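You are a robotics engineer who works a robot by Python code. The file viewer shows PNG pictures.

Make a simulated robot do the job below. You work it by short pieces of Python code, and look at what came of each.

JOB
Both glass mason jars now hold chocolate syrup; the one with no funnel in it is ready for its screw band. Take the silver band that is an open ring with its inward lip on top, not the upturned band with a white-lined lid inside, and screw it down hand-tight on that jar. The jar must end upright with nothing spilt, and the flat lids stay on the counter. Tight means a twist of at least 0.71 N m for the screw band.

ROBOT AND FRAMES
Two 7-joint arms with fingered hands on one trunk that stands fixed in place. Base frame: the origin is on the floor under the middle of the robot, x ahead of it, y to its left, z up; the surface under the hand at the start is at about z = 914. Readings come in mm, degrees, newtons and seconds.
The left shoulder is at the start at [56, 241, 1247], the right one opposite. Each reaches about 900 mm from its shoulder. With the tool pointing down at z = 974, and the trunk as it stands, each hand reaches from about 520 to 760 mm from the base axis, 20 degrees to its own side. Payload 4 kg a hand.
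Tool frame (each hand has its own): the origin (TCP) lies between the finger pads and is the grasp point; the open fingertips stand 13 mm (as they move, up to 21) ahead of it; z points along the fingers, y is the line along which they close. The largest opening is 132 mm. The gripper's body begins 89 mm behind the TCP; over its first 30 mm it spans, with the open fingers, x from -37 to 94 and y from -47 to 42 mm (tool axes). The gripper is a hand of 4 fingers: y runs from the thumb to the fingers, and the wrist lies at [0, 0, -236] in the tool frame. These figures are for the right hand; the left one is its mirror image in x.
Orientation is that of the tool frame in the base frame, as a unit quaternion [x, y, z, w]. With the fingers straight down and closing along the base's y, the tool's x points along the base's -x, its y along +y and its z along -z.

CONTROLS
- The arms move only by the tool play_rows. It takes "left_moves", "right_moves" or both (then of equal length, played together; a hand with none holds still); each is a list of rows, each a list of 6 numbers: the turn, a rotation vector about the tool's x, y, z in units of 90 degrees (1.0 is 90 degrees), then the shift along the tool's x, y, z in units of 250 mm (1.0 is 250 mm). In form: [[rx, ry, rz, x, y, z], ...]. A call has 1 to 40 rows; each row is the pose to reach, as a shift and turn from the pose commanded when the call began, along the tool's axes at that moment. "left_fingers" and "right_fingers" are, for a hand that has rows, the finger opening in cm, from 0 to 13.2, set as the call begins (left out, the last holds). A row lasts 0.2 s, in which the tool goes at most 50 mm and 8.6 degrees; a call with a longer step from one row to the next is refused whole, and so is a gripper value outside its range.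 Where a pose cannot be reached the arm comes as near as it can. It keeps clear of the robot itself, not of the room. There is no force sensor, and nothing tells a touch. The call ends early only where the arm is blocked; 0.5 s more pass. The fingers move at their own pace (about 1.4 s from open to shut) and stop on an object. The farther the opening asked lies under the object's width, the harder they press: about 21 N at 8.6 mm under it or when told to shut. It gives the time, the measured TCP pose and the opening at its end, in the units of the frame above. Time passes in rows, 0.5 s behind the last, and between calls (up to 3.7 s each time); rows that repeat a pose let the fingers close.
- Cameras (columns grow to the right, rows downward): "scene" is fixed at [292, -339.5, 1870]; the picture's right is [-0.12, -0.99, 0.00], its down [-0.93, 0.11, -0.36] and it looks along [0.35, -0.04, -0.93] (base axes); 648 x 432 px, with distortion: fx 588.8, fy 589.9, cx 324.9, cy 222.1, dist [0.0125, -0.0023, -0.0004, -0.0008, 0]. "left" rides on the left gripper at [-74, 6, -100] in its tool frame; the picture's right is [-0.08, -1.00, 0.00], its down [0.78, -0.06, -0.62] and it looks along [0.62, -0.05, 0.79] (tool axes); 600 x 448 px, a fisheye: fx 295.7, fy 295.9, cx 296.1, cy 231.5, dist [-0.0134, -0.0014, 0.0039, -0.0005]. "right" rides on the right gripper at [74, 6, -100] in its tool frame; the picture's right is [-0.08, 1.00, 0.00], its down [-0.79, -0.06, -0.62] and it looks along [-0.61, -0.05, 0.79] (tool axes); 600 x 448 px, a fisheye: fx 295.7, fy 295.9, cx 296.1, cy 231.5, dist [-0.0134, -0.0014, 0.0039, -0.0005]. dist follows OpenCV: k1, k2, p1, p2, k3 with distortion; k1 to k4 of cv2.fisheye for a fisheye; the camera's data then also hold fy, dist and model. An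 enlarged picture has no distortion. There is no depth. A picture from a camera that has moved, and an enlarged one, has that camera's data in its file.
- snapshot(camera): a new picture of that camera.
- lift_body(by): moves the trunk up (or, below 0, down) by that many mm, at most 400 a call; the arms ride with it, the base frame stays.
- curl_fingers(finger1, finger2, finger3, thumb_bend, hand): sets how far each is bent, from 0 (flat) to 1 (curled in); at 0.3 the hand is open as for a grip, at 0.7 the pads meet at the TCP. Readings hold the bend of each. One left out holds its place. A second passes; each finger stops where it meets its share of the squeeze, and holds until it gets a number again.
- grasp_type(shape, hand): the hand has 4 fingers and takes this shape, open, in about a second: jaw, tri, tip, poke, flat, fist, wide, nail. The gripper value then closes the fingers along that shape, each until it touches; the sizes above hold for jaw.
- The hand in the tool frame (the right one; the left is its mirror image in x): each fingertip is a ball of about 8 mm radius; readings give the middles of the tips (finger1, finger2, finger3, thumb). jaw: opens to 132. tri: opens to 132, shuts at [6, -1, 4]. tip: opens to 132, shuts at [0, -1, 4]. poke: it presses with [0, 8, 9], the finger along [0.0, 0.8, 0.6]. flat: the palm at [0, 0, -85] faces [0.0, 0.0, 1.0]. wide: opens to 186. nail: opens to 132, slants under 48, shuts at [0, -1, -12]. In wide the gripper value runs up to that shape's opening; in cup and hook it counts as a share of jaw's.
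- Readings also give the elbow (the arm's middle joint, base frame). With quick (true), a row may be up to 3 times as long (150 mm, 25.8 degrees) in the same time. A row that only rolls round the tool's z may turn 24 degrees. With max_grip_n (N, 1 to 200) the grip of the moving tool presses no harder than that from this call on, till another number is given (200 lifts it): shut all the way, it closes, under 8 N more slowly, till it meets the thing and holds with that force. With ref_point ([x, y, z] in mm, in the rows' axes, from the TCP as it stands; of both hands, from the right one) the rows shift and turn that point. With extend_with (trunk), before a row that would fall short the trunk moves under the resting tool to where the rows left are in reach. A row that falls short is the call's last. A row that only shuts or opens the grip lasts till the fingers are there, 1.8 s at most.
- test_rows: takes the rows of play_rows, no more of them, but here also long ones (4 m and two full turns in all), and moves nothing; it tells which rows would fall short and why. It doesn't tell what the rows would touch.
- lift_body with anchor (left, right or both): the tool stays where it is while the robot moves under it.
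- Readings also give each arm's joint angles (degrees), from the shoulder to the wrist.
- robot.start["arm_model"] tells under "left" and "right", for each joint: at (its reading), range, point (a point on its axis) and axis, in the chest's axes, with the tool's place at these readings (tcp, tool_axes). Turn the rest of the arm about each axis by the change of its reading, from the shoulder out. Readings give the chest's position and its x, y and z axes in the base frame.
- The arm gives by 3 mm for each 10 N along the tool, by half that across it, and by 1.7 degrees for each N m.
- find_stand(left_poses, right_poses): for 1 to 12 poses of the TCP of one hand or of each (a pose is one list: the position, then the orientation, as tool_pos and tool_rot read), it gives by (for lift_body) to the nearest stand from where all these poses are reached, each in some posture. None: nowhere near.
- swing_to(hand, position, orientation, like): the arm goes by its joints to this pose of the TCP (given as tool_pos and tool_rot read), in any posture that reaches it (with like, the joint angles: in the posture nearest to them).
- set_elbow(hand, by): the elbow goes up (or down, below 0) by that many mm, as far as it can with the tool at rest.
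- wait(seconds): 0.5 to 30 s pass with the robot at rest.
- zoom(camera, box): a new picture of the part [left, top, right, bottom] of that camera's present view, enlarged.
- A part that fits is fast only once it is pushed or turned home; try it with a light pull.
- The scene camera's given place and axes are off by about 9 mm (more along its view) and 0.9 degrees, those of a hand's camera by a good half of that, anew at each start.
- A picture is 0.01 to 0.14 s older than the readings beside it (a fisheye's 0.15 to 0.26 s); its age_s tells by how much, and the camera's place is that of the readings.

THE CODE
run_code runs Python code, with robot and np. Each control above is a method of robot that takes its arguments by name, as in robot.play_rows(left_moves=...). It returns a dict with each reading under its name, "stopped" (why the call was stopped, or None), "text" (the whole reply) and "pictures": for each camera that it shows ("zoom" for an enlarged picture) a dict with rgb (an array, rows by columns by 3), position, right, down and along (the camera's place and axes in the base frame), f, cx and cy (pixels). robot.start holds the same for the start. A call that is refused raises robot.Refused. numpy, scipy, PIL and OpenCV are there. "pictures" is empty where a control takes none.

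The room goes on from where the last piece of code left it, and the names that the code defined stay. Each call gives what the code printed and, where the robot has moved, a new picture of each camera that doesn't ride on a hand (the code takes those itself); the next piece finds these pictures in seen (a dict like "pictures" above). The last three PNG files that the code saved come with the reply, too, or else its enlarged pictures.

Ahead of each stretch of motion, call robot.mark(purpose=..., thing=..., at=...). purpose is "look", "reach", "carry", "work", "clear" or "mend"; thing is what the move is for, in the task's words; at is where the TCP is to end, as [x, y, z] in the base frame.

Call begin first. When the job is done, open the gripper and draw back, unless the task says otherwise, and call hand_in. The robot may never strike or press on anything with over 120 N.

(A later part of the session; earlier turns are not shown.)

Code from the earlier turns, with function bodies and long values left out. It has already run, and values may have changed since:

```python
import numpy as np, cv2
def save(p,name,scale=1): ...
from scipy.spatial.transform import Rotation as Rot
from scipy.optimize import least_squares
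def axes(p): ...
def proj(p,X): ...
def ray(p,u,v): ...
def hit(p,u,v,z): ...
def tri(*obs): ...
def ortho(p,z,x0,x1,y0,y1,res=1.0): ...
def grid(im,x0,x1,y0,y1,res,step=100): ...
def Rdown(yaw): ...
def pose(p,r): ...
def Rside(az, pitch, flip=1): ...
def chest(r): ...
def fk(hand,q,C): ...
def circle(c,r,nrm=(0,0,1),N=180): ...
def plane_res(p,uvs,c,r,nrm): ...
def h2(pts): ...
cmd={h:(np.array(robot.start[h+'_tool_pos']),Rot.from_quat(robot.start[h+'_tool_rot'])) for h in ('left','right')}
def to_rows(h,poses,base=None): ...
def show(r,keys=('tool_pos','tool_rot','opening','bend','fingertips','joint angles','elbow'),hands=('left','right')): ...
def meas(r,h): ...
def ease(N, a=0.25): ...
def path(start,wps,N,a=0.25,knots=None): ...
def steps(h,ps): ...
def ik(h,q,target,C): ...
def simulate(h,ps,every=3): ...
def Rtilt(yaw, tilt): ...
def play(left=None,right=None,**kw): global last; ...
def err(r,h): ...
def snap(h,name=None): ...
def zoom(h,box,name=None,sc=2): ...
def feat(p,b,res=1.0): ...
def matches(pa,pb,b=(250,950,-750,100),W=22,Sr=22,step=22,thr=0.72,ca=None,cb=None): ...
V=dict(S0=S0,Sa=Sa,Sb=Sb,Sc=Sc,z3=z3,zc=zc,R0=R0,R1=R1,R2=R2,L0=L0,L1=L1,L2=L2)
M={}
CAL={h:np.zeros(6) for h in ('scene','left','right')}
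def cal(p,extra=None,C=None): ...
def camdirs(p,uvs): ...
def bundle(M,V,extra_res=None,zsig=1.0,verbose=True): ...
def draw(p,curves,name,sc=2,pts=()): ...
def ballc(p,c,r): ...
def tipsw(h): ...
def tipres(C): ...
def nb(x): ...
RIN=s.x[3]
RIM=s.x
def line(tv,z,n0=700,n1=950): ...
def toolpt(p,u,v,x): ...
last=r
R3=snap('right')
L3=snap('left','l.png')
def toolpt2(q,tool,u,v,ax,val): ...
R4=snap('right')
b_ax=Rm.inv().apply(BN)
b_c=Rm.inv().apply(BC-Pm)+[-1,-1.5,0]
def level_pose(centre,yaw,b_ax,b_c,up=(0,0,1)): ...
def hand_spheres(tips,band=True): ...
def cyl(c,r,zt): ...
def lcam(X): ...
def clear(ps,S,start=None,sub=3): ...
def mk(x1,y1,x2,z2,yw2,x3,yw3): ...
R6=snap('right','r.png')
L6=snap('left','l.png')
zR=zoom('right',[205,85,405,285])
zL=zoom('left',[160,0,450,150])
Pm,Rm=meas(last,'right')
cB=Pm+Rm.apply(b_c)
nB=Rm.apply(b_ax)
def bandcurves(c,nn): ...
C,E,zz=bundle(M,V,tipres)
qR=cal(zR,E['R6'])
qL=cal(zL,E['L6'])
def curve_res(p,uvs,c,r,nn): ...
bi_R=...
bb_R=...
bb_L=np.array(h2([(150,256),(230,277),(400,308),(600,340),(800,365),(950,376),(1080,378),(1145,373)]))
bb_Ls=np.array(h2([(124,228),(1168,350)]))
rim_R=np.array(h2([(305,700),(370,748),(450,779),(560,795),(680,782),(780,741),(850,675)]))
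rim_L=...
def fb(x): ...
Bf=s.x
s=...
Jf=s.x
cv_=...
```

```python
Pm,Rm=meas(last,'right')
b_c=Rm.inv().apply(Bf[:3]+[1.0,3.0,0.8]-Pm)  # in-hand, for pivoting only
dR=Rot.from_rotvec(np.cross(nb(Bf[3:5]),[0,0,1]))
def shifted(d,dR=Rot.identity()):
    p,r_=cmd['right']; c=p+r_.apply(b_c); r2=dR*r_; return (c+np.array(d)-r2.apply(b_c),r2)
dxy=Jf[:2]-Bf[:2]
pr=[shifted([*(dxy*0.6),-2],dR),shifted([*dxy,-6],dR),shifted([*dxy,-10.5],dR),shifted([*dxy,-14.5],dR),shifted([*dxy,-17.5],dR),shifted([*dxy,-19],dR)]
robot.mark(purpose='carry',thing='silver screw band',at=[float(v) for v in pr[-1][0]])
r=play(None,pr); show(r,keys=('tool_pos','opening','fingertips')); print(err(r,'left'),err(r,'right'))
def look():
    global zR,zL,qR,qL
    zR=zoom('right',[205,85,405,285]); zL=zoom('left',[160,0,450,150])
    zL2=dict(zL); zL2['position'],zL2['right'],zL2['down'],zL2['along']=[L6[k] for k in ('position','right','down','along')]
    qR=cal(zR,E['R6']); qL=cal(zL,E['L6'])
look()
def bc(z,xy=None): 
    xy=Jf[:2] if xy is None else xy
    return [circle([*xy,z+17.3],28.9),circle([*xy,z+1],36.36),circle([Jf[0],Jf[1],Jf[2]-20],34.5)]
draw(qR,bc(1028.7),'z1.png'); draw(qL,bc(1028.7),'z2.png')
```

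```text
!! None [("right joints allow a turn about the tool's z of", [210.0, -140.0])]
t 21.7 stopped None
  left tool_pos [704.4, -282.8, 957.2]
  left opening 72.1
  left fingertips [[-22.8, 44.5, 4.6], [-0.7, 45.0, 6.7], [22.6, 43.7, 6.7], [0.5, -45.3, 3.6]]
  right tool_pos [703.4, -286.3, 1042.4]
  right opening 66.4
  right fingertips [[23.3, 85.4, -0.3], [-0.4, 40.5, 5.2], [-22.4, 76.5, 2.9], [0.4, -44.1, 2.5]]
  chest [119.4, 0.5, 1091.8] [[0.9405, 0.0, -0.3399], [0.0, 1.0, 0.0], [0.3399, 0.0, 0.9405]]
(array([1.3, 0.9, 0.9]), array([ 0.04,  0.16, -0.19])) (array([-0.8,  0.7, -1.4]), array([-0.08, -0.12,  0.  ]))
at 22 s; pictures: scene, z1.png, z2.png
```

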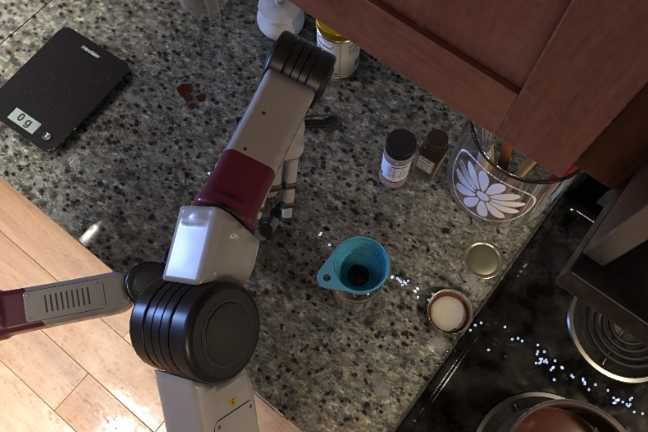

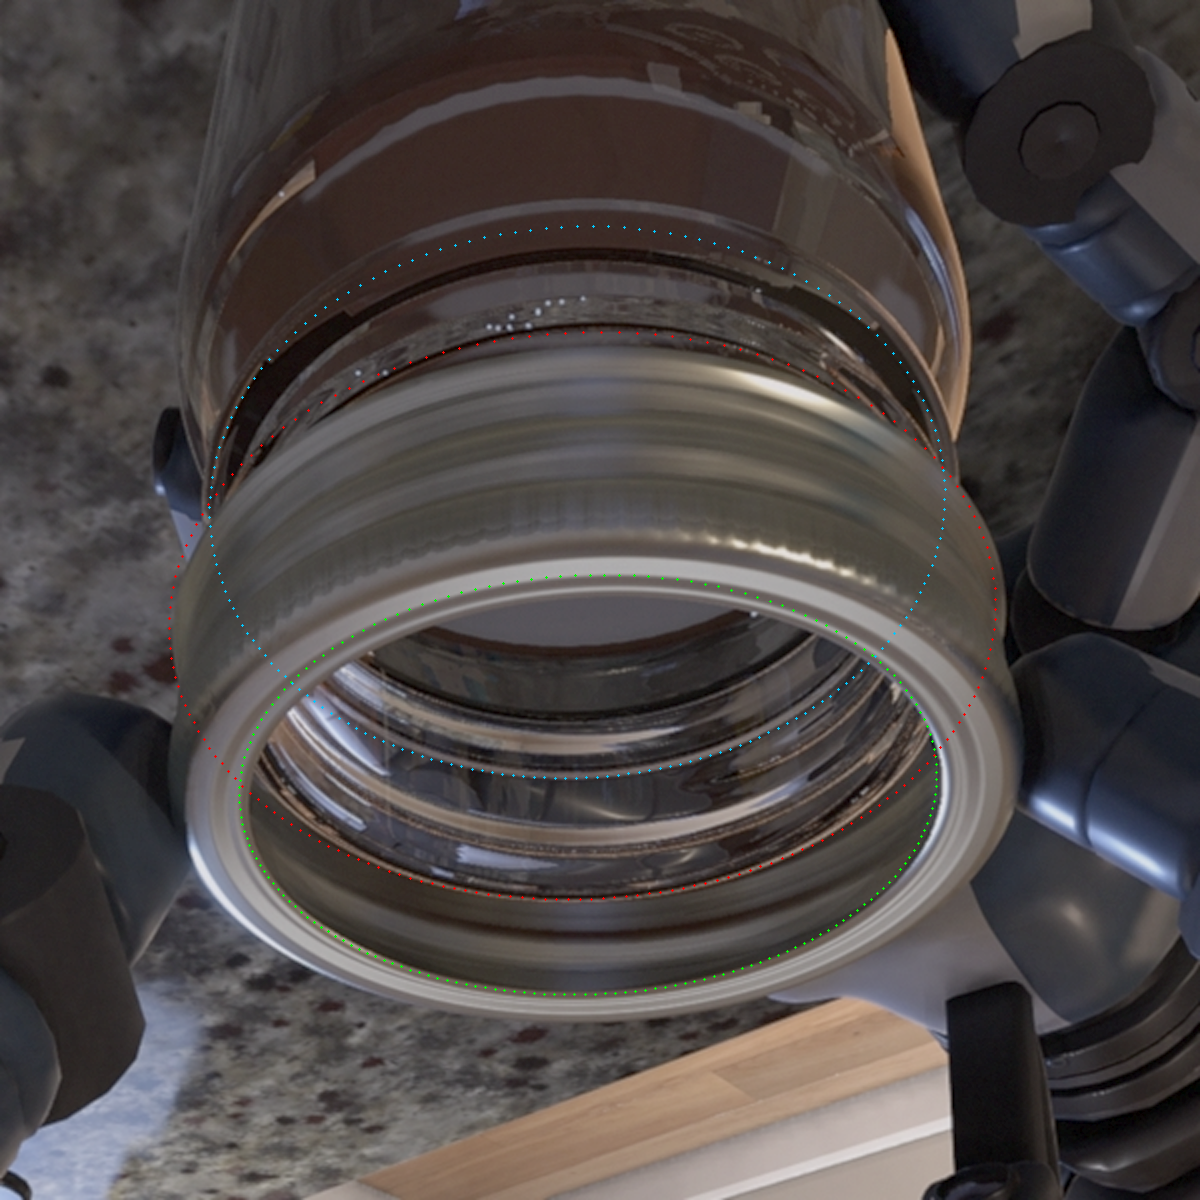

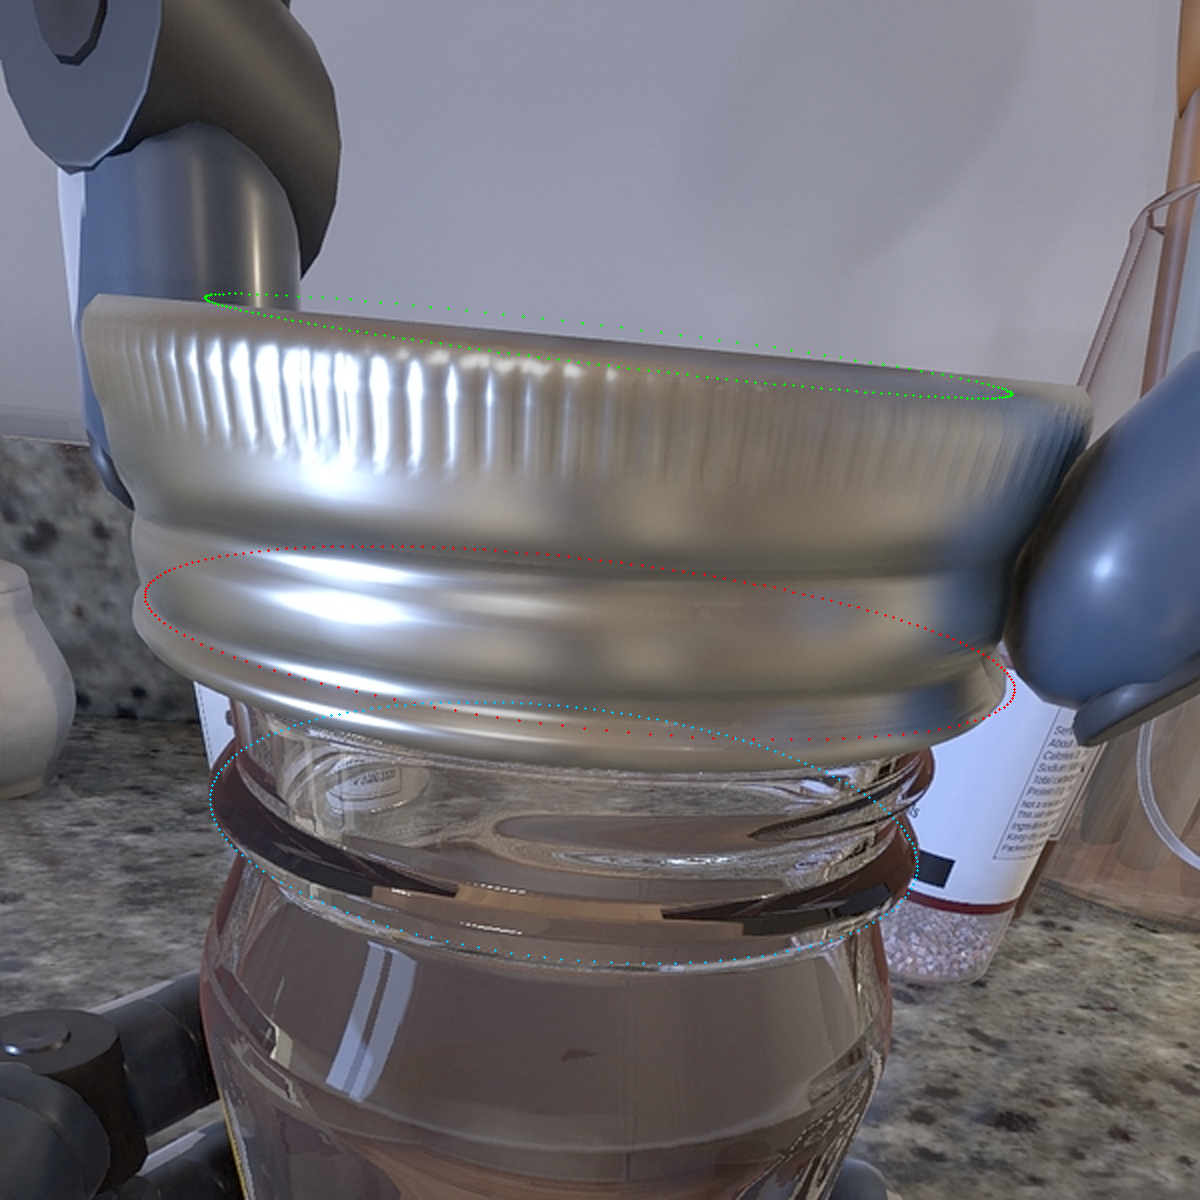

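```python
bi_R2=np.array(h2([(250,795),(277,718),(345,657),(440,616),(600,591),(740,602),(860,650),(925,715),(943,785),(920,866),(830,940),(700,987),(580,996),(450,980),(340,935),(272,866)]))
q6=cal(dict(zR,position=R6['position'],right=R6['right'],down=R6['down'],along=R6['along']),E['R6'])
for pts in (bi_R,bi_R2):
    s=least_squares(lambda x:curve_res(q6,pts,x[:3],28.9,nb(x[3:5])),[704,-288,1065,0,0]); print(s.x[:3].round(1),np.degrees(s.x[3:]).round(1))
bb_L2=np.array(h2([(133,610),(150,650),(230,700),(400,745),(600,768),(800,770),(940,742),(1000,700)]))
tp_L2=np.array(h2([(110,296),(300,310),(600,340),(900,367),(1060,386)]))
s=least_squares(lambda x:np.r_[curve_res(qL,bb_L2,x[:3]+[0,0,1],36.36,nb(x[3:5])),x[3:]*5],[705,-285,1028,0,0]); print(s.x[:3].round(1),np.degrees(s.x[3:]).round(1),s.fun.round(1))
```

```text
[ 704.6 -288.2 1064.9] [0.4 0.2]
[ 704.5 -288.  1064.6] [0.3 1.3]
[ 705.8 -283.7 1028.4] [-0.9  2.8] [ 0.  -0.1  0.2  0.  -0.1  0.1 -0.1  0.  -0.1  0.2]
at 22 s; pictures: none, as the robot has not moved
```

```python
pr=[shifted([0,-0.7,-1.7]),shifted([0,-0.8,-3.5])]
robot.mark(purpose='carry',thing='silver screw band',at=[float(v) for v in pr[-1][0]])
r=play(None,pr); show(r,keys=('tool_pos','opening','fingertips')); print(err(r,'left'),err(r,'right'))
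look(); draw(qR,bc(1024.5),'z1.png'); draw(qL,bc(1024.5),'z2.png')
```

```text
!! None [("right joints allow a turn about the tool's z of", [210.0, -140.0])]
t 22.3 stopped None
  left tool_pos [704.2, -282.8, 957.2]
  left opening 72.1
  left fingertips [[-22.8, 44.5, 4.6], [-0.7, 45.0, 6.7], [22.6, 43.7, 6.7], [0.5, -45.3, 3.6]]
  right tool_pos [702.3, -287.6, 1039.9]
  right opening 64.9
  right fingertips [[23.3, 85.4, -0.3], [0.5, 38.9, 5.0], [-22.4, 76.5, 2.9], [0.4, -44.1, 2.5]]
  chest [119.2, 0.5, 1091.9] [[0.9406, 0.0, -0.3396], [0.0, 1.0, 0.0], [0.3396, 0.0, 0.9406]]
(array([1.1, 0.9, 0.9]), array([ 0.04,  0.16, -0.19])) (array([-1.9,  0.2, -0.4]), array([-0.08, -0.12,  0.  ]))
at 22 s; pictures: scene, z1.png, z2.png
```

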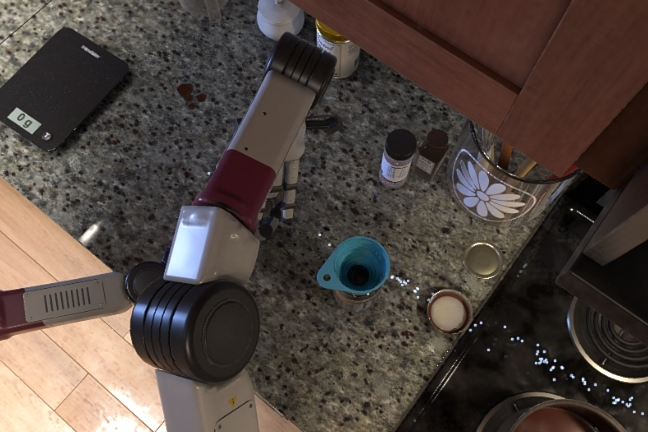

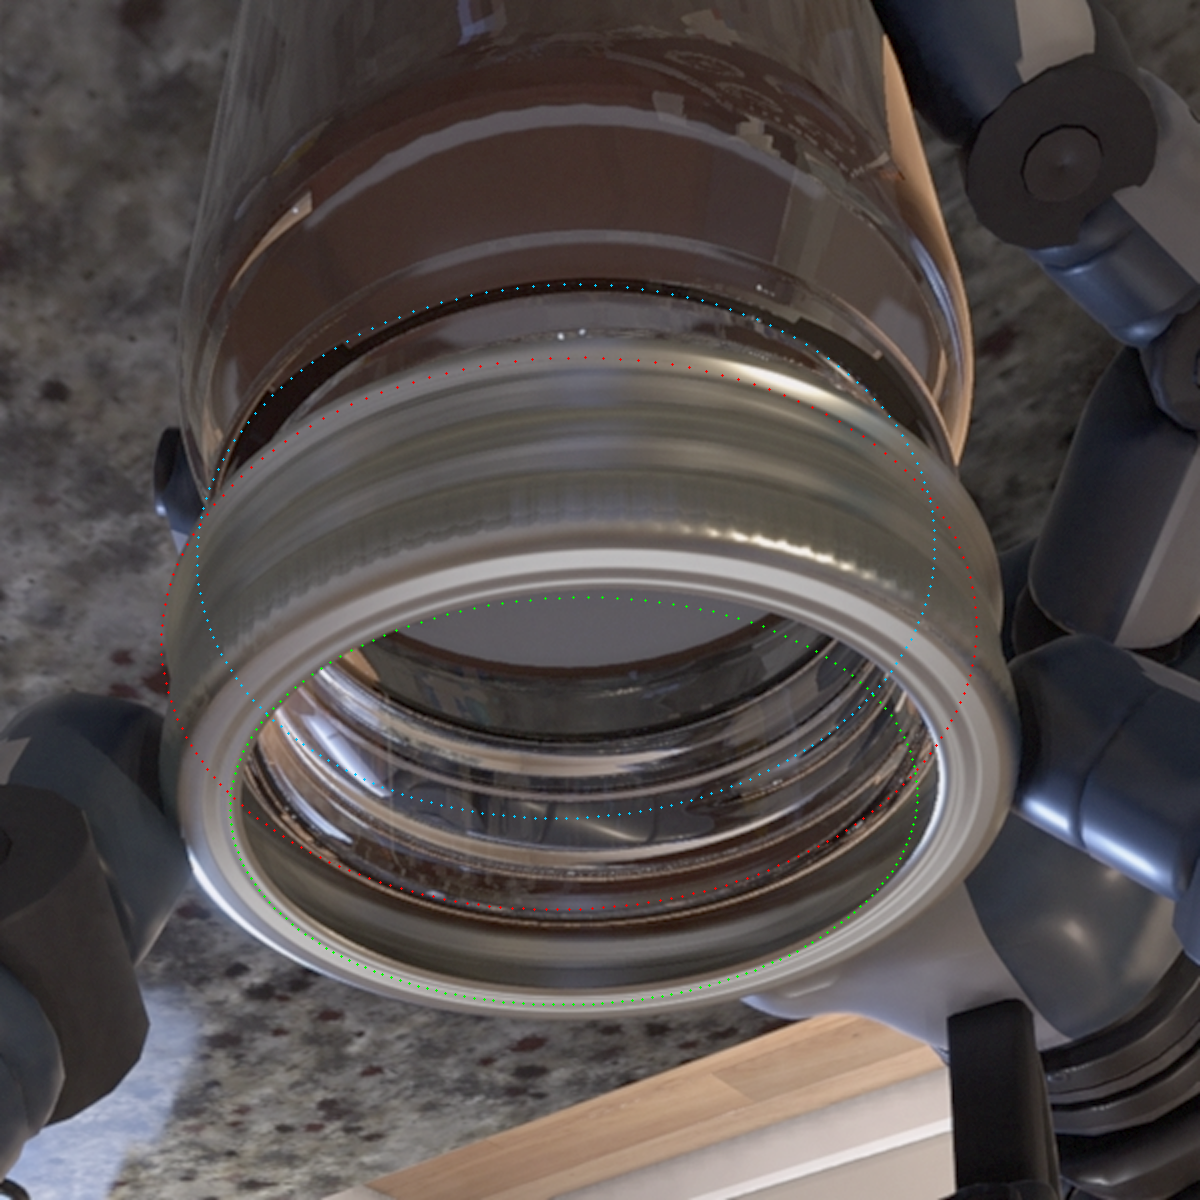

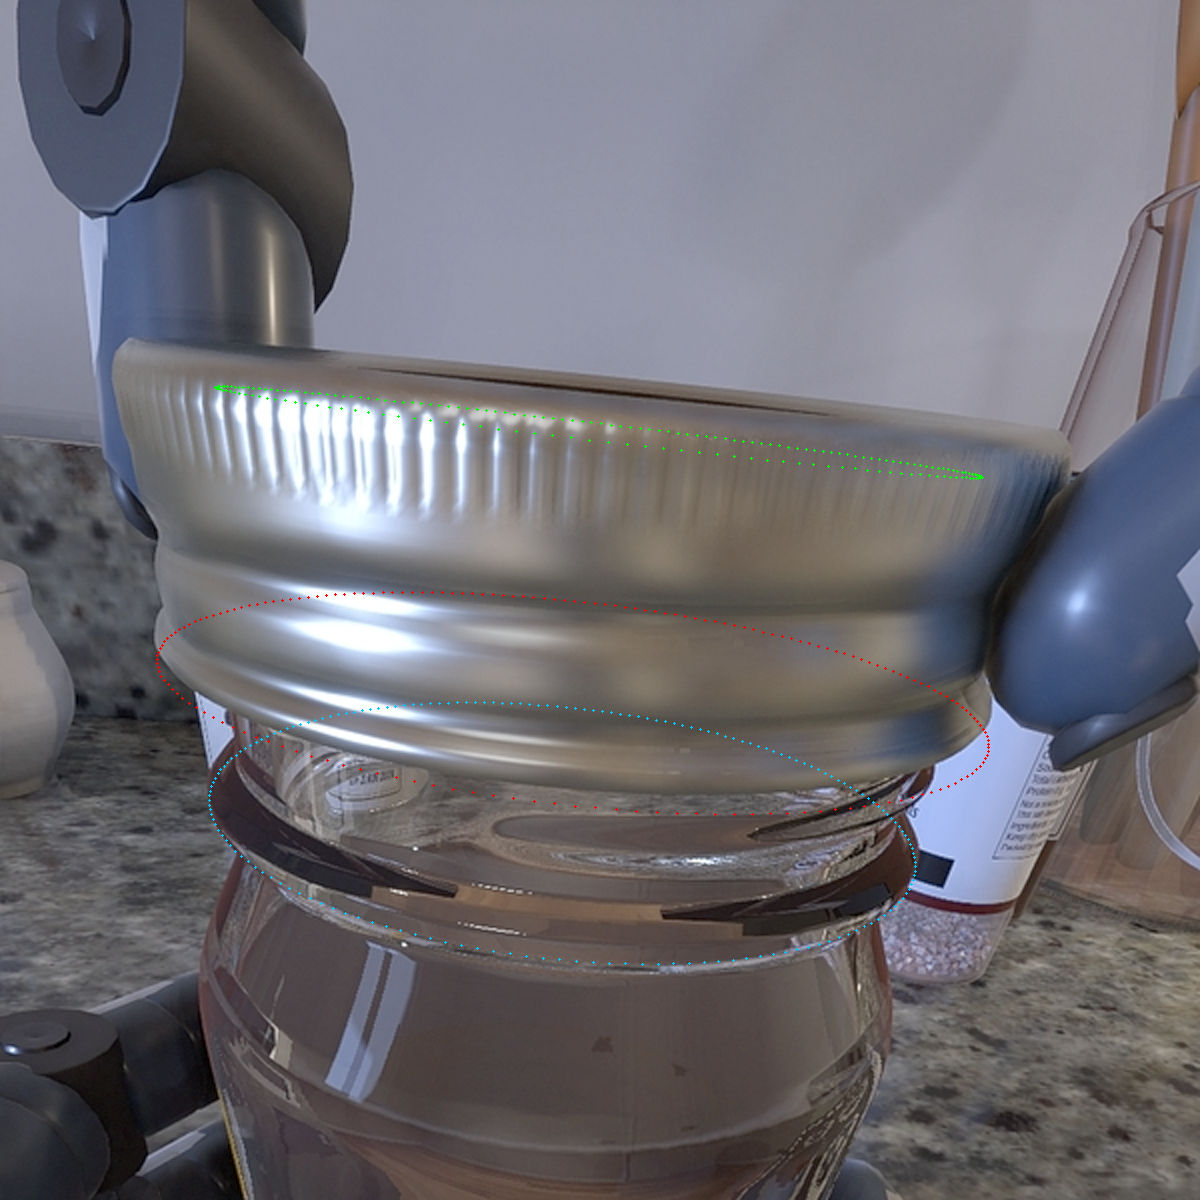

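```python
c6=cal(R6,E['R6']); c60=cal(R6); dRot=Rot.from_matrix(axes(c6).T@axes(c60)); P6=R6['tool'][0]
trueP=c6['position']+dRot.apply(P6-c60['position']); OFF=trueP-P6; print('true-reading',OFF.round(1),np.degrees(dRot.as_rotvec()).round(2))
print('left cam to axis',np.linalg.norm(qL['position'][:2]-Jf[:2]).round(1),qL['position'].round(1))
robot.mark(purpose='reach',thing='silver screw band',at=[float(Jf[0]),float(Jf[1]),1040.])
r=robot.grasp_type(shape='jaw',hand='right'); last=r; show(r,hands=['right']); print(err(r,'right'))
look(); draw(qL,bc(1026.4),'z2.png'); R7=snap('right','r.png')
```

```text
true-reading [-1.3 -2.4 -0.5] [-0.03  0.05 -0.38]
left cam to axis 90.1 [ 650.2 -213.5 1043.2]
t 23.2 stopped None
  right tool_pos [704.6, -286.9, 1038.0]
  right tool_rot [0.756, -0.635, -0.119, -0.106]
  right opening 131.2
  right bend [0.31, 0.32, 0.3, 0.31]
  right fingertips [[23.3, 71.0, 8.8], [0.1, 70.2, 5.3], [-22.4, 74.5, 5.4], [0.3, -72.9, 4.4]]
  right joint angles [146.9, -5.5, -40.2, 53.9, -131.0, 94.5, -37.9]
  right elbow [426.1, -226.5, 1273.4]
  chest [119.4, 0.5, 1091.8] [[0.9404, 0.0, -0.34], [0.0, 1.0, 0.0], [0.34, 0.0, 0.9404]]
(array([ 0.4,  0.9, -2.3]), array([-0.08, -0.12,  0.  ]))
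at 23 s; pictures: scene, z2.png, r.png
```

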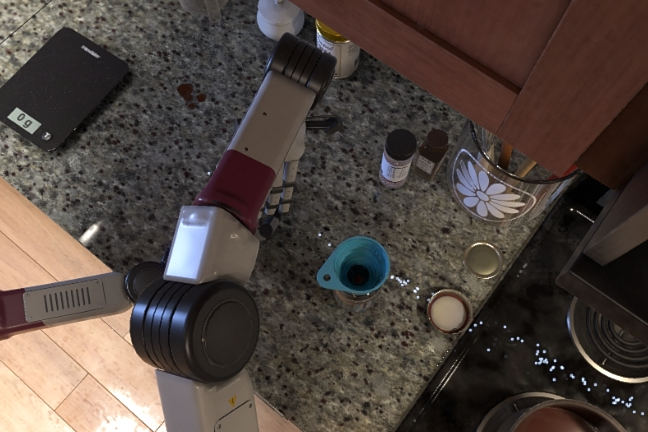

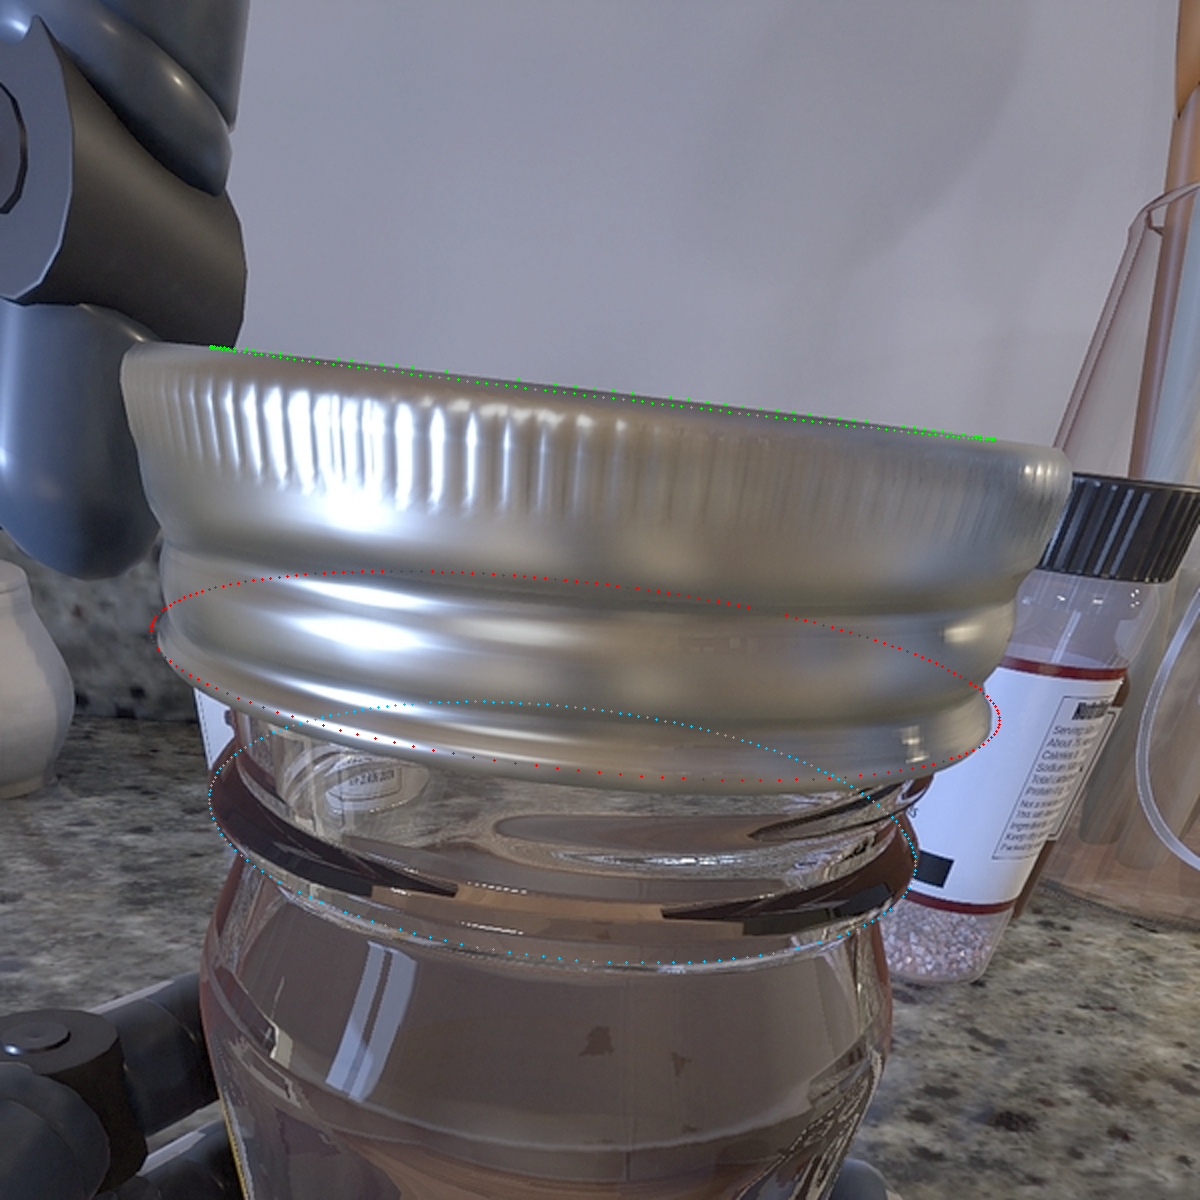

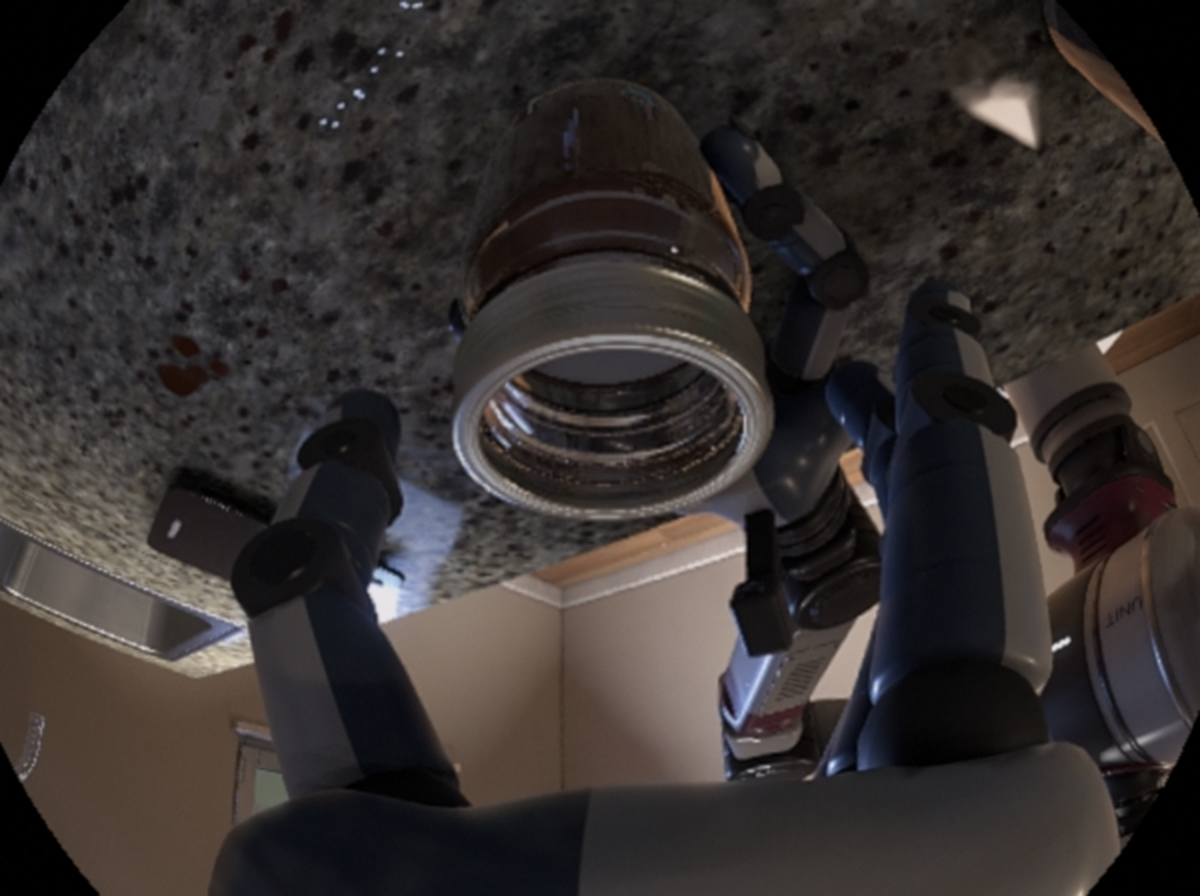

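```python
PC=np.array([706.2,-283.2,1041.0])
def windback(psi_end):
    p0,r0=cmd['right']; tilt0=(r0*Rdown(100).inv()).as_rotvec()
    ps=[]
    for u,psi in zip((0.22,0.52,0.8,1.0),(102,107,113.5,121)):
        ps.append((p0+(PC-p0)*u,Rot.from_rotvec(tilt0*(1-u))*Rdown(psi)))
    w=np.array([13,19,22,22,19,13,6.]); a=121+np.cumsum(w)/w.sum()*(psi_end-121)
    return ps+[(PC,Rdown(x)) for x in a]
pr=windback(235); a=[cmd['right']]+pr
print([round((a[i][1].inv()*a[i+1][1]).magnitude()*57.3,1) for i in range(len(pr))])
simulate('right',pr+[(PC-[0,0,6*k/16],Rdown(235-20*k)) for k in range(1,17)],every=2)
print(robot.test_rows(right_moves=to_rows('right',pr))['text'])
tips88=[[23,52,5],[0,52,5],[-23,52,5],[0,-54,4]]
print(clear(pr[2:]+[(PC-[0,0,8*k/16],Rdown(235-20*k)) for k in range(1,17)],hand_spheres(tips88,band=False),start=pr[1]))
```

```text
[4.5, 7.5, 8.3, 8.4, 13.0, 19.0, 22.0, 22.0, 19.0, 13.0, 6.0]
0 [ 148.   -8.  -41.   55. -133.   93.  -40.] 0.0 elbow [ 423. -214. 1277.] wrist [ 714. -345. 1269.]
2 [ 149.  -14.  -42.   59. -138.   87.  -50.] 0.0 elbow [ 414. -178. 1282.] wrist [ 708. -299. 1277.]
4 [ 151.  -15.  -40.   60. -142.   84.  -68.] 0.0 elbow [ 409. -171. 1286.] wrist [ 706. -283. 1277.]
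6 [ 153.  -12.  -32.   60. -149.   82. -106.] 0.0 elbow [ 404. -186. 1298.] wrist [ 706. -283. 1277.]
8 [ 155.   -8.  -24.   60. -158.   80. -142.] 0.0 elbow [ 399. -205. 1307.] wrist [ 706. -283. 1277.]
10 [ 156.   -6.  -20.   60. -162.   79. -159.] 0.0 elbow [ 397. -215. 1311.] wrist [ 706. -283. 1277.]
12 [ 154.  -10.  -28.   60. -154.   80. -123.] 0.0 elbow [ 401. -195. 1303.] wrist [ 706. -283. 1277.]
14 [ 152.  -13.  -35.   61. -146.   82.  -87.] 0.0 elbow [ 406. -179. 1293.] wrist [ 706. -283. 1276.]
16 [ 150.  -16.  -42.   61. -139.   85.  -50.] 0.0 elbow [ 411. -165. 1282.] wrist [ 706. -283. 1275.]
18 [ 147.  -18.  -48.   61. -134.   87.  -13.] 0.0 elbow [ 415. -154. 1271.] wrist [ 706. -283. 1274.]
20 [ 145.  -20.  -54.   61. -129.   89.   25.] 0.0 elbow [ 420. -146. 1260.] wrist [ 706. -283. 1274.]
22 [ 142.  -22.  -60.   61. -124.   91.   63.] 0.0 elbow [ 424. -139. 1249.] wrist [ 706. -283. 1273.]
24 [ 140.  -23.  -65.   61. -120.   93.  102.] 0.0 elbow [ 427. -134. 1239.] wrist [ 706. -283. 1272.]
26 [ 140.  -23.  -66.   61. -119.   94.  142.] 0.0 elbow [ 428. -132. 1236.] wrist [ 706. -283. 1271.]
every row is in reach
right fingertips at the last pose, as now bent (base frame): [[777.0, -305.0, 1032.0], [763.0, -323.0, 1034.0], [754.0, -344.0, 1035.0], [646.0, -241.0, 1035.0]]
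{'crock': (210.0, 0), 'salt': (124.4, 0), 'van': (182.8, 0), 'funnel': (102.5, 18), 'tab': (114.5, 19), 'jar': (6.9, 12), 'lcam': (7.0, 17), 'cab': (45.6, 0), 'mw': (335.6, 0)}
at 23 s; pictures: scene
```

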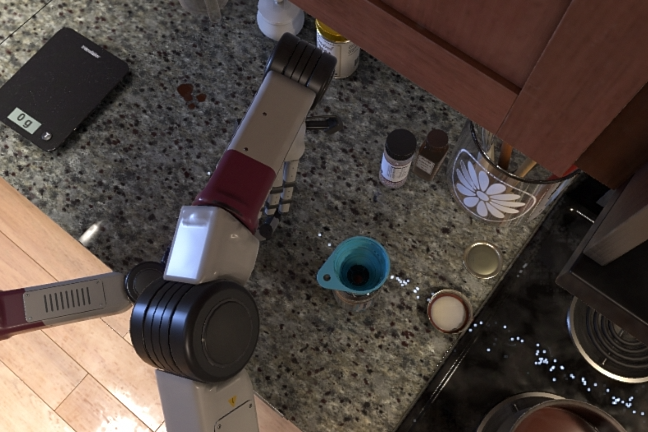

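```python
robot.mark(purpose='reach',thing='silver screw band',at=[float(v) for v in PC])
r=play(None,pr,right_fingers=9.2); show(r); print(err(r,'left'),err(r,'right'))
look(); R8=snap('right'); q=cal(R8)
draw(q,bc(1026.3)+[ballc(q,c,8) for c in tipsw('right')],'r.png'); L8=snap('left','l.png'); draw(cal(zR),bc(1026.3),'z1.png')
```

```text
!! None [("right joints allow a turn about the tool's z of", [100.0, -10.0])]
t 26.0 stopped None
  left tool_pos [703.7, -283.0, 957.2]
  left tool_rot [0.315, 0.674, -0.284, 0.605]
  left opening 72.1
  left bend [0.48, 0.48, 0.48, 0.49]
  left fingertips [[-22.8, 44.5, 4.6], [-0.7, 45.0, 6.7], [22.6, 43.7, 6.7], [0.5, -45.3, 3.6]]
  left joint angles [104.7, -2.5, 77.4, 78.0, -11.9, 31.2, 15.3]
  left elbow [473.5, 198.5, 1053.7]
  right tool_pos [705.8, -283.8, 1038.9]
  right tool_rot [0.887, 0.462, 0.0, 0.001]
  right opening 91.4
  right bend [0.42, 0.42, 0.42, 0.42]
  right fingertips [[22.5, 54.4, 5.4], [0.6, 52.6, 5.1], [-23.1, 53.9, 5.6], [-0.8, -55.6, 4.4]]
  right joint angles [152.9, -9.3, -26.5, 59.5, -154.7, 80.1, -162.7]
  right elbow [399.6, -201.7, 1305.3]
  chest [115.9, 0.4, 1095.0] [[0.9439, 0.0, -0.3303], [0.0, 1.0, 0.0001], [0.3303, -0.0001, 0.9439]]
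(array([0.6, 0.7, 0.9]), array([ 0.04,  0.16, -0.19])) (array([-0.4, -0.6, -2.1]), array([-0.1 , -0.05,  0.03]))
at 26 s; pictures: scene, r.png, l.png, z1.png
```

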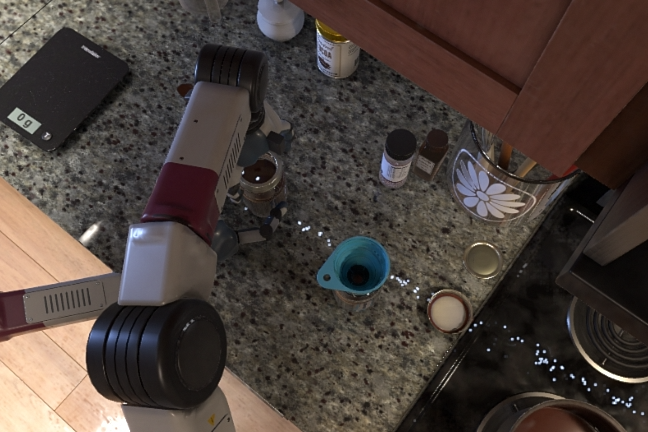

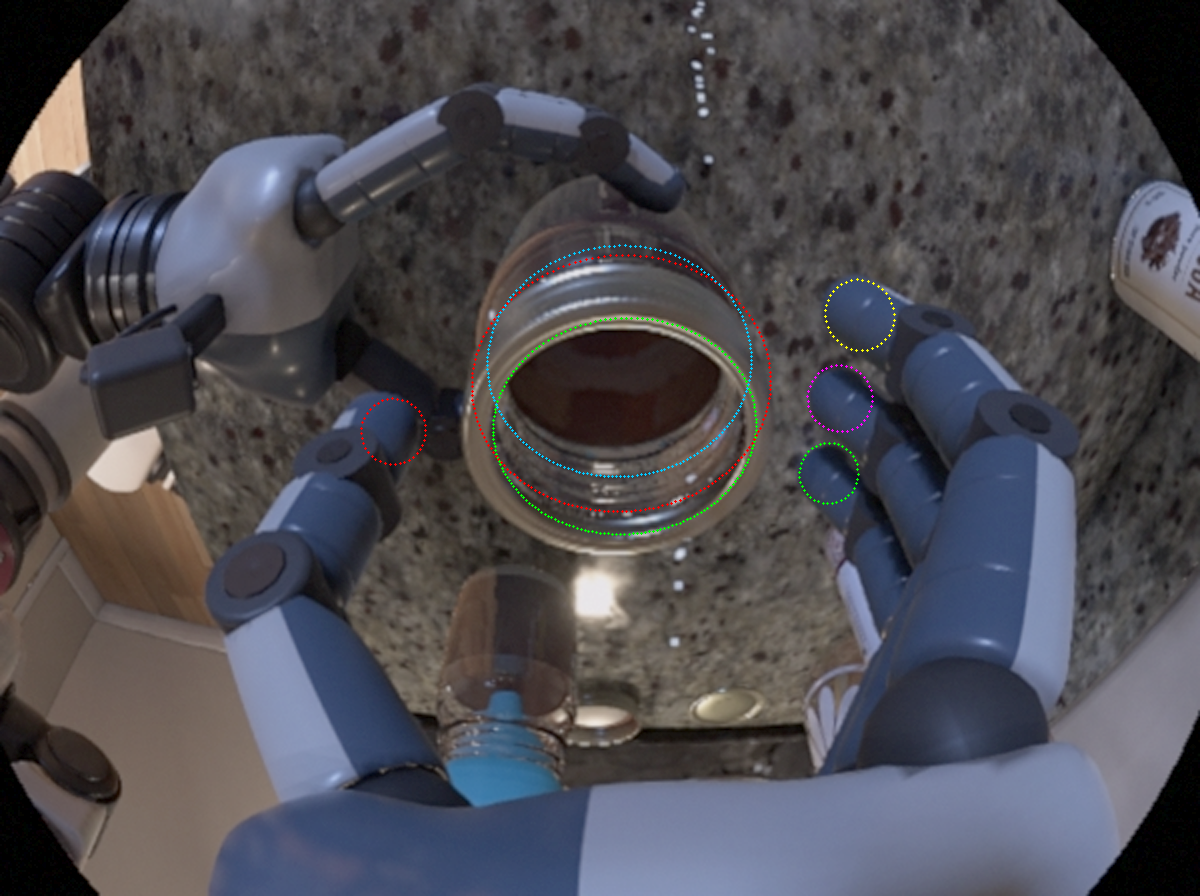

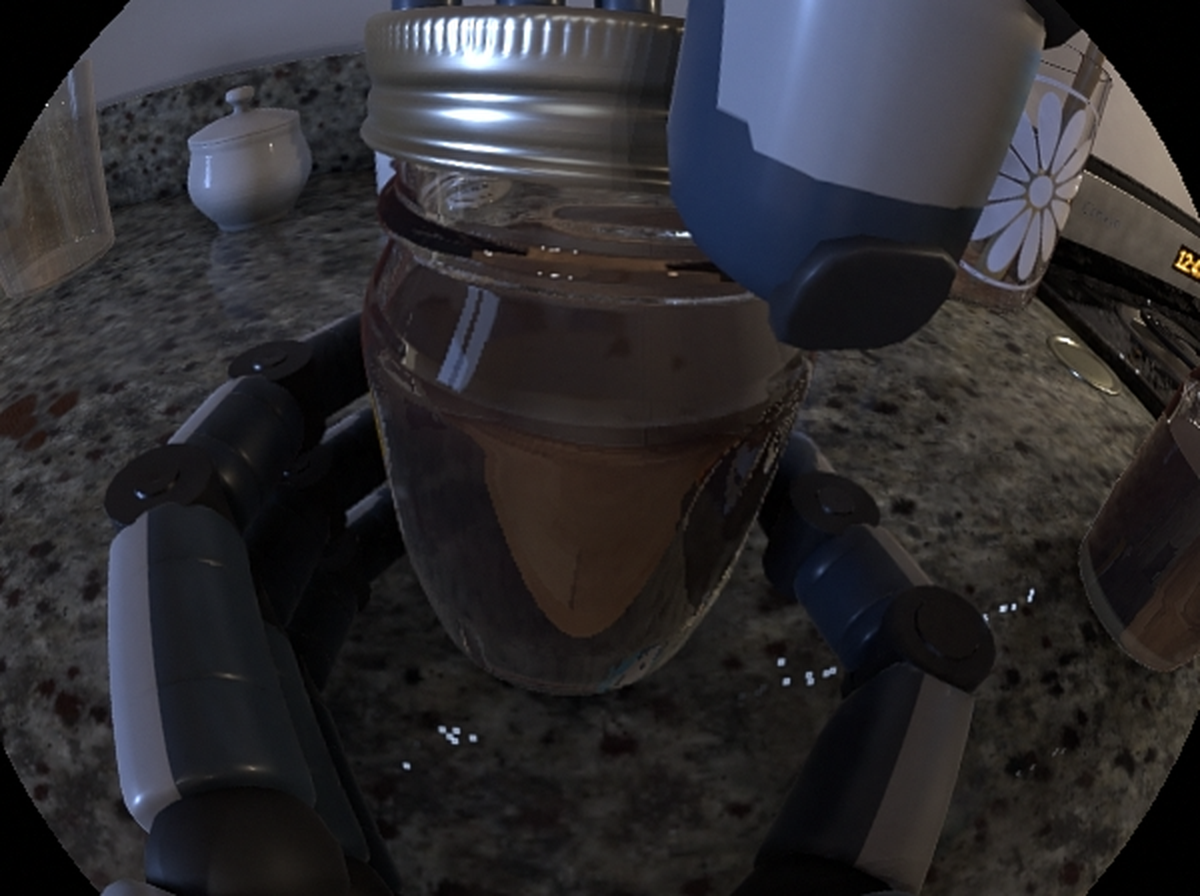

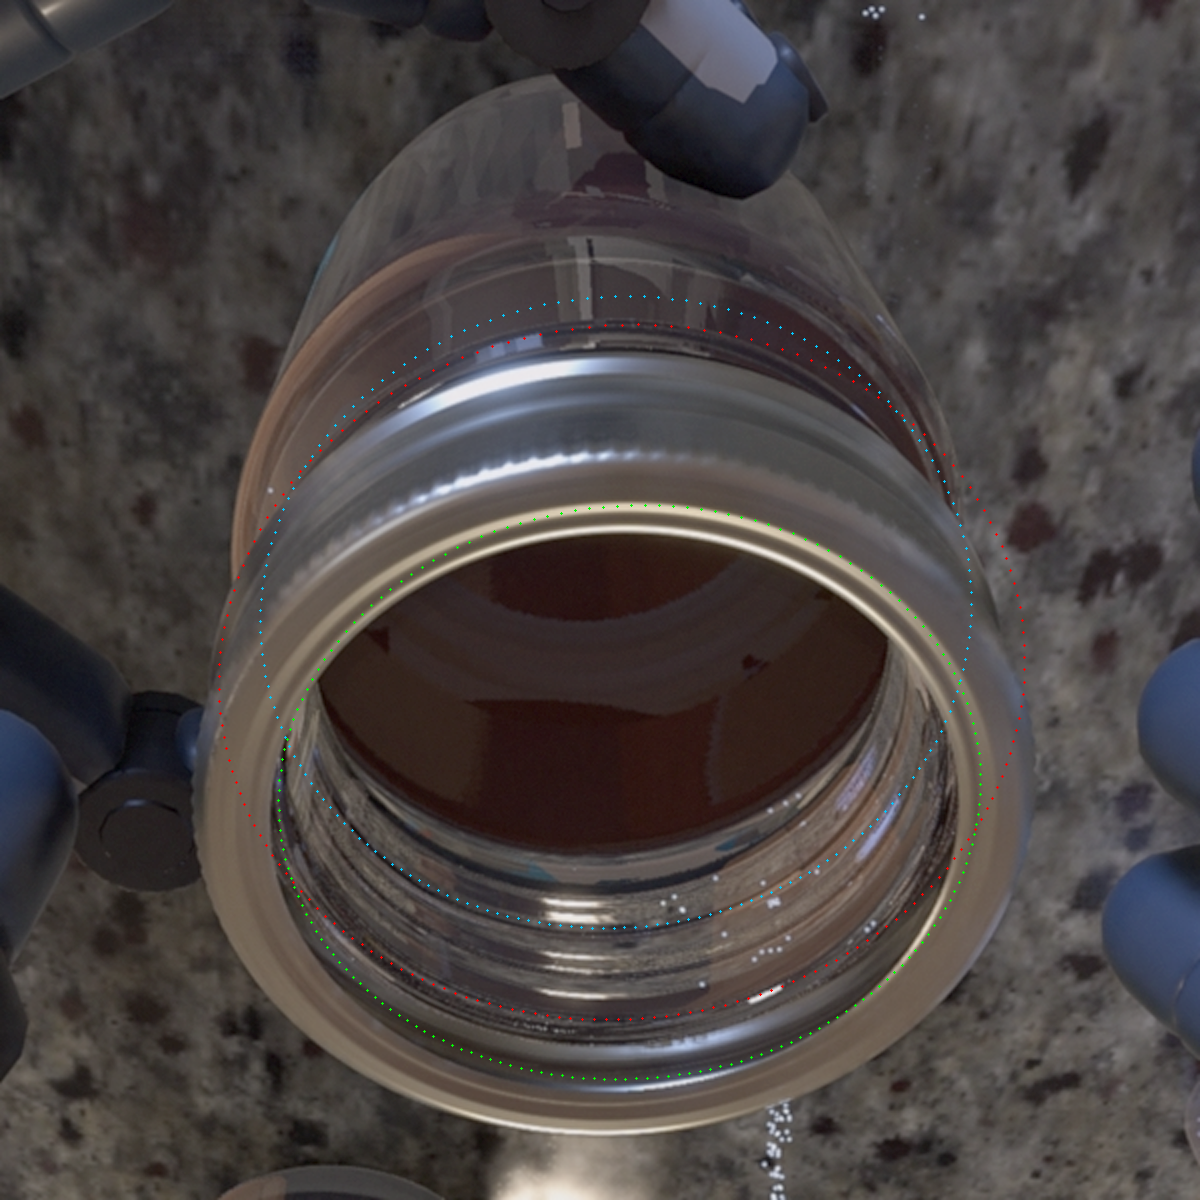

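```python
qn=cal(zR); Pm,Rm=meas(last,'right')
bi=np.array(h2([(270,820),(292,715),(370,622),(480,557),(620,532),(760,557),(870,623),(940,715),(960,810),(940,920),(860,1015),(740,1070),(610,1087),(480,1062),(370,995),(295,905)]))
s=least_squares(lambda x:curve_res(qn,bi,x[:3],28.9,nb(x[3:5])),[705,-285,1043,0,0]); print(s.x[:3].round(1),np.degrees(s.x[3:]).round(1),s.fun.round(1))
print('top centre in tool',Rm.inv().apply(s.x[:3]-Pm).round(1))
s=least_squares(lambda x:curve_res(qn,bi,x[:3],28.9,[0,0,1]),[705,-285,1043]); print(s.x[:3].round(1),s.fun.round(1)); BTn=s.x
print('top centre in tool',Rm.inv().apply(s.x[:3]-Pm).round(1),'base',(s.x[:3]-Pm).round(1))
V['R8']=R8
for a in ('S0','Sa','Sb','L2'):
    m=matches(V[a],R8,ca=cal(V[a]),cb=cal(R8),Sr=12,step=16,W=20,b=(400,1000,-720,100)); m=[x for x in m if np.linalg.norm(x[3]-x[2])<9]
    if len(m)>2: M[a,'R8']=m; d=np.array([x[3]-x[2] for x in m])[:,:2]; print(a,len(m),np.median(d,0).round(1),d.std(0).round(1))
rows=[[0,0,15*k/90,0,0,0.3*k/250] for k in range(1,23)]
print(robot.test_rows(right_moves=rows)['text'])
```

```text
[ 703.  -286.  1042.7] [-3.3  1.5] [ 0.3  0.1 -0.4 -0.1  0.2  0.2  0.  -0.1 -0.3  0.2  0.2 -0.1 -0.  -0.
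 -0.3  0.1]
top centre in tool [-3.5 -1.  -3.8]
[ 703.  -286.4 1042.3] [ 0.4  0.6  0.2  0.2  0.  -0.3 -0.5 -0.4 -0.2  0.8  0.8  0.2 -0.2 -0.6
 -0.9 -0.3]
top centre in tool [-3.8 -0.8 -3.4] base [-2.8 -2.6  3.4]
S0 224 [-2.1  1.1] [1.2 1.2]
Sa 70 [-2.   2.2] [0.4 0.5]
Sb 9 [-2.9  0.9] [0.4 0.2]
L2 103 [-2.6  2. ] [2.2 1.9]
every row is in reach
right fingertips at the last pose, as now bent (base frame): [[762.0, -265.0, 1028.0], [759.0, -287.0, 1028.0], [758.0, -310.0, 1028.0], [650.0, -278.0, 1029.0]]
at 26 s; pictures: scene
```

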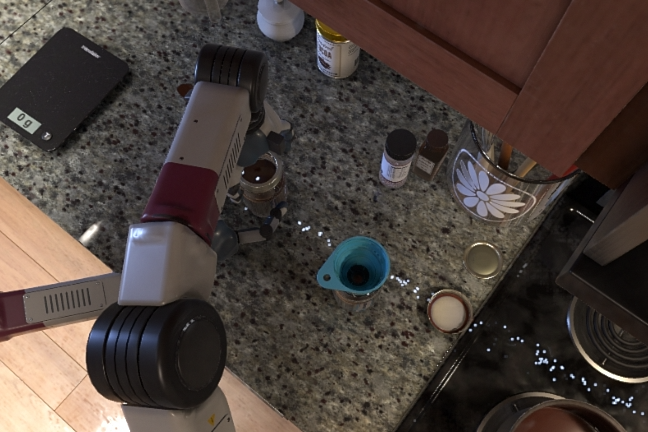

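```python
import io,contextlib
with contextlib.redirect_stdout(io.StringIO()) as f: C,E,zz=bundle(M,V,tipres)
print(f.getvalue().split('\n',1)[1]); CAL.update(C)
qn=cal(zR); q8=cal(zR,E['R8'])
for nm,q in (('nominal',qn),('corrected',q8)):
    s=least_squares(lambda x:curve_res(q,bi,x[:3],28.9,[0,0,1]),[705,-285,1043]); print(nm,s.x.round(1),'tool',Rm.inv().apply(s.x-Pm).round(1),(s.x-Pm).round(1))
qL=cal(zL,E['L6']); 
s=least_squares(lambda x:np.r_[curve_res(cal(dict(zR,**{k:R6[k] for k in ('position','right','down','along')}),E['R6']),rim_R,x[:3],x[3],[0,0,1]),curve_res(cal(dict(zL,**{k:L6[k] for k in ('position','right','down','along')}),E['L6']),rim_L,x[:3],x[3],[0,0,1])],[705,-286,1034,31]); print('rim',s.x.round(2))
qL=cal(dict(zL,**{k:L6[k] for k in ('position','right','down','along')}),E['L6'])
draw(qL,bc(1026.3,s.x[:2]),'z2.png')
zR.update(name='r8'); save(zR,'z1.png',2)
```

```text
scene [-0.71 -0.06 -0.12  2.02 -8.   14.38] [0.03 0.04 0.05 0.64 0.63 0.87]
left [ 0.16  0.24 -0.39  2.35 -4.04  0.77] [0.06 0.05 0.06 0.32 0.29 0.35]
right [-0.14  0.09 -0.07 -6.07  6.03 -6.35] [0.05 0.06 0.06 0.29 0.3  0.38]
z 0.49203918366095295
R0 [ 0.01  0.21 -0.14  0.06 -0.44  0.31]
R1 [-0.12  0.11 -0.1  -0.05  1.94  0.22]
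R2 [ 0.02  0.16 -0.18 -0.58  0.31  0.63]
L0 [-0.   -0.11  0.03  0.27  0.17  0.45]
L1 [ 0.11  0.05  0.06 -1.79 -0.79 -0.35]
L2 [-0.23  0.16 -0.24  0.19 -0.34  0.27]
R3 [ 0.21  0.11 -0.04  0.38 -0.44  0.37]
R4 [-0.15  0.19 -0.02  0.55  0.8  -1.47]
L3 [-0.04 -0.19  0.04  0.24  0.99 -0.37]
R6 [ 0.04 -0.25  0.18  2.14 -1.33 -1.32]
L6 [ 0.15 -0.07  0.05 -0.3   0.42 -0.81]
R8 [-0.02 -0.09  0.35  1.28 -0.57 -0.22]

nominal [ 703.5 -286.7 1042.2] tool [-3.7 -0.3 -3.3] [-2.3 -2.9  3.3]
corrected [ 704.7 -287.  1042.1] tool [-3.2  0.9 -3.2] [-1.1 -3.2  3.2]
rim [ 704.73 -284.74 1034.38   30.99]
at 26 s; pictures: z2.png, z1.png
```

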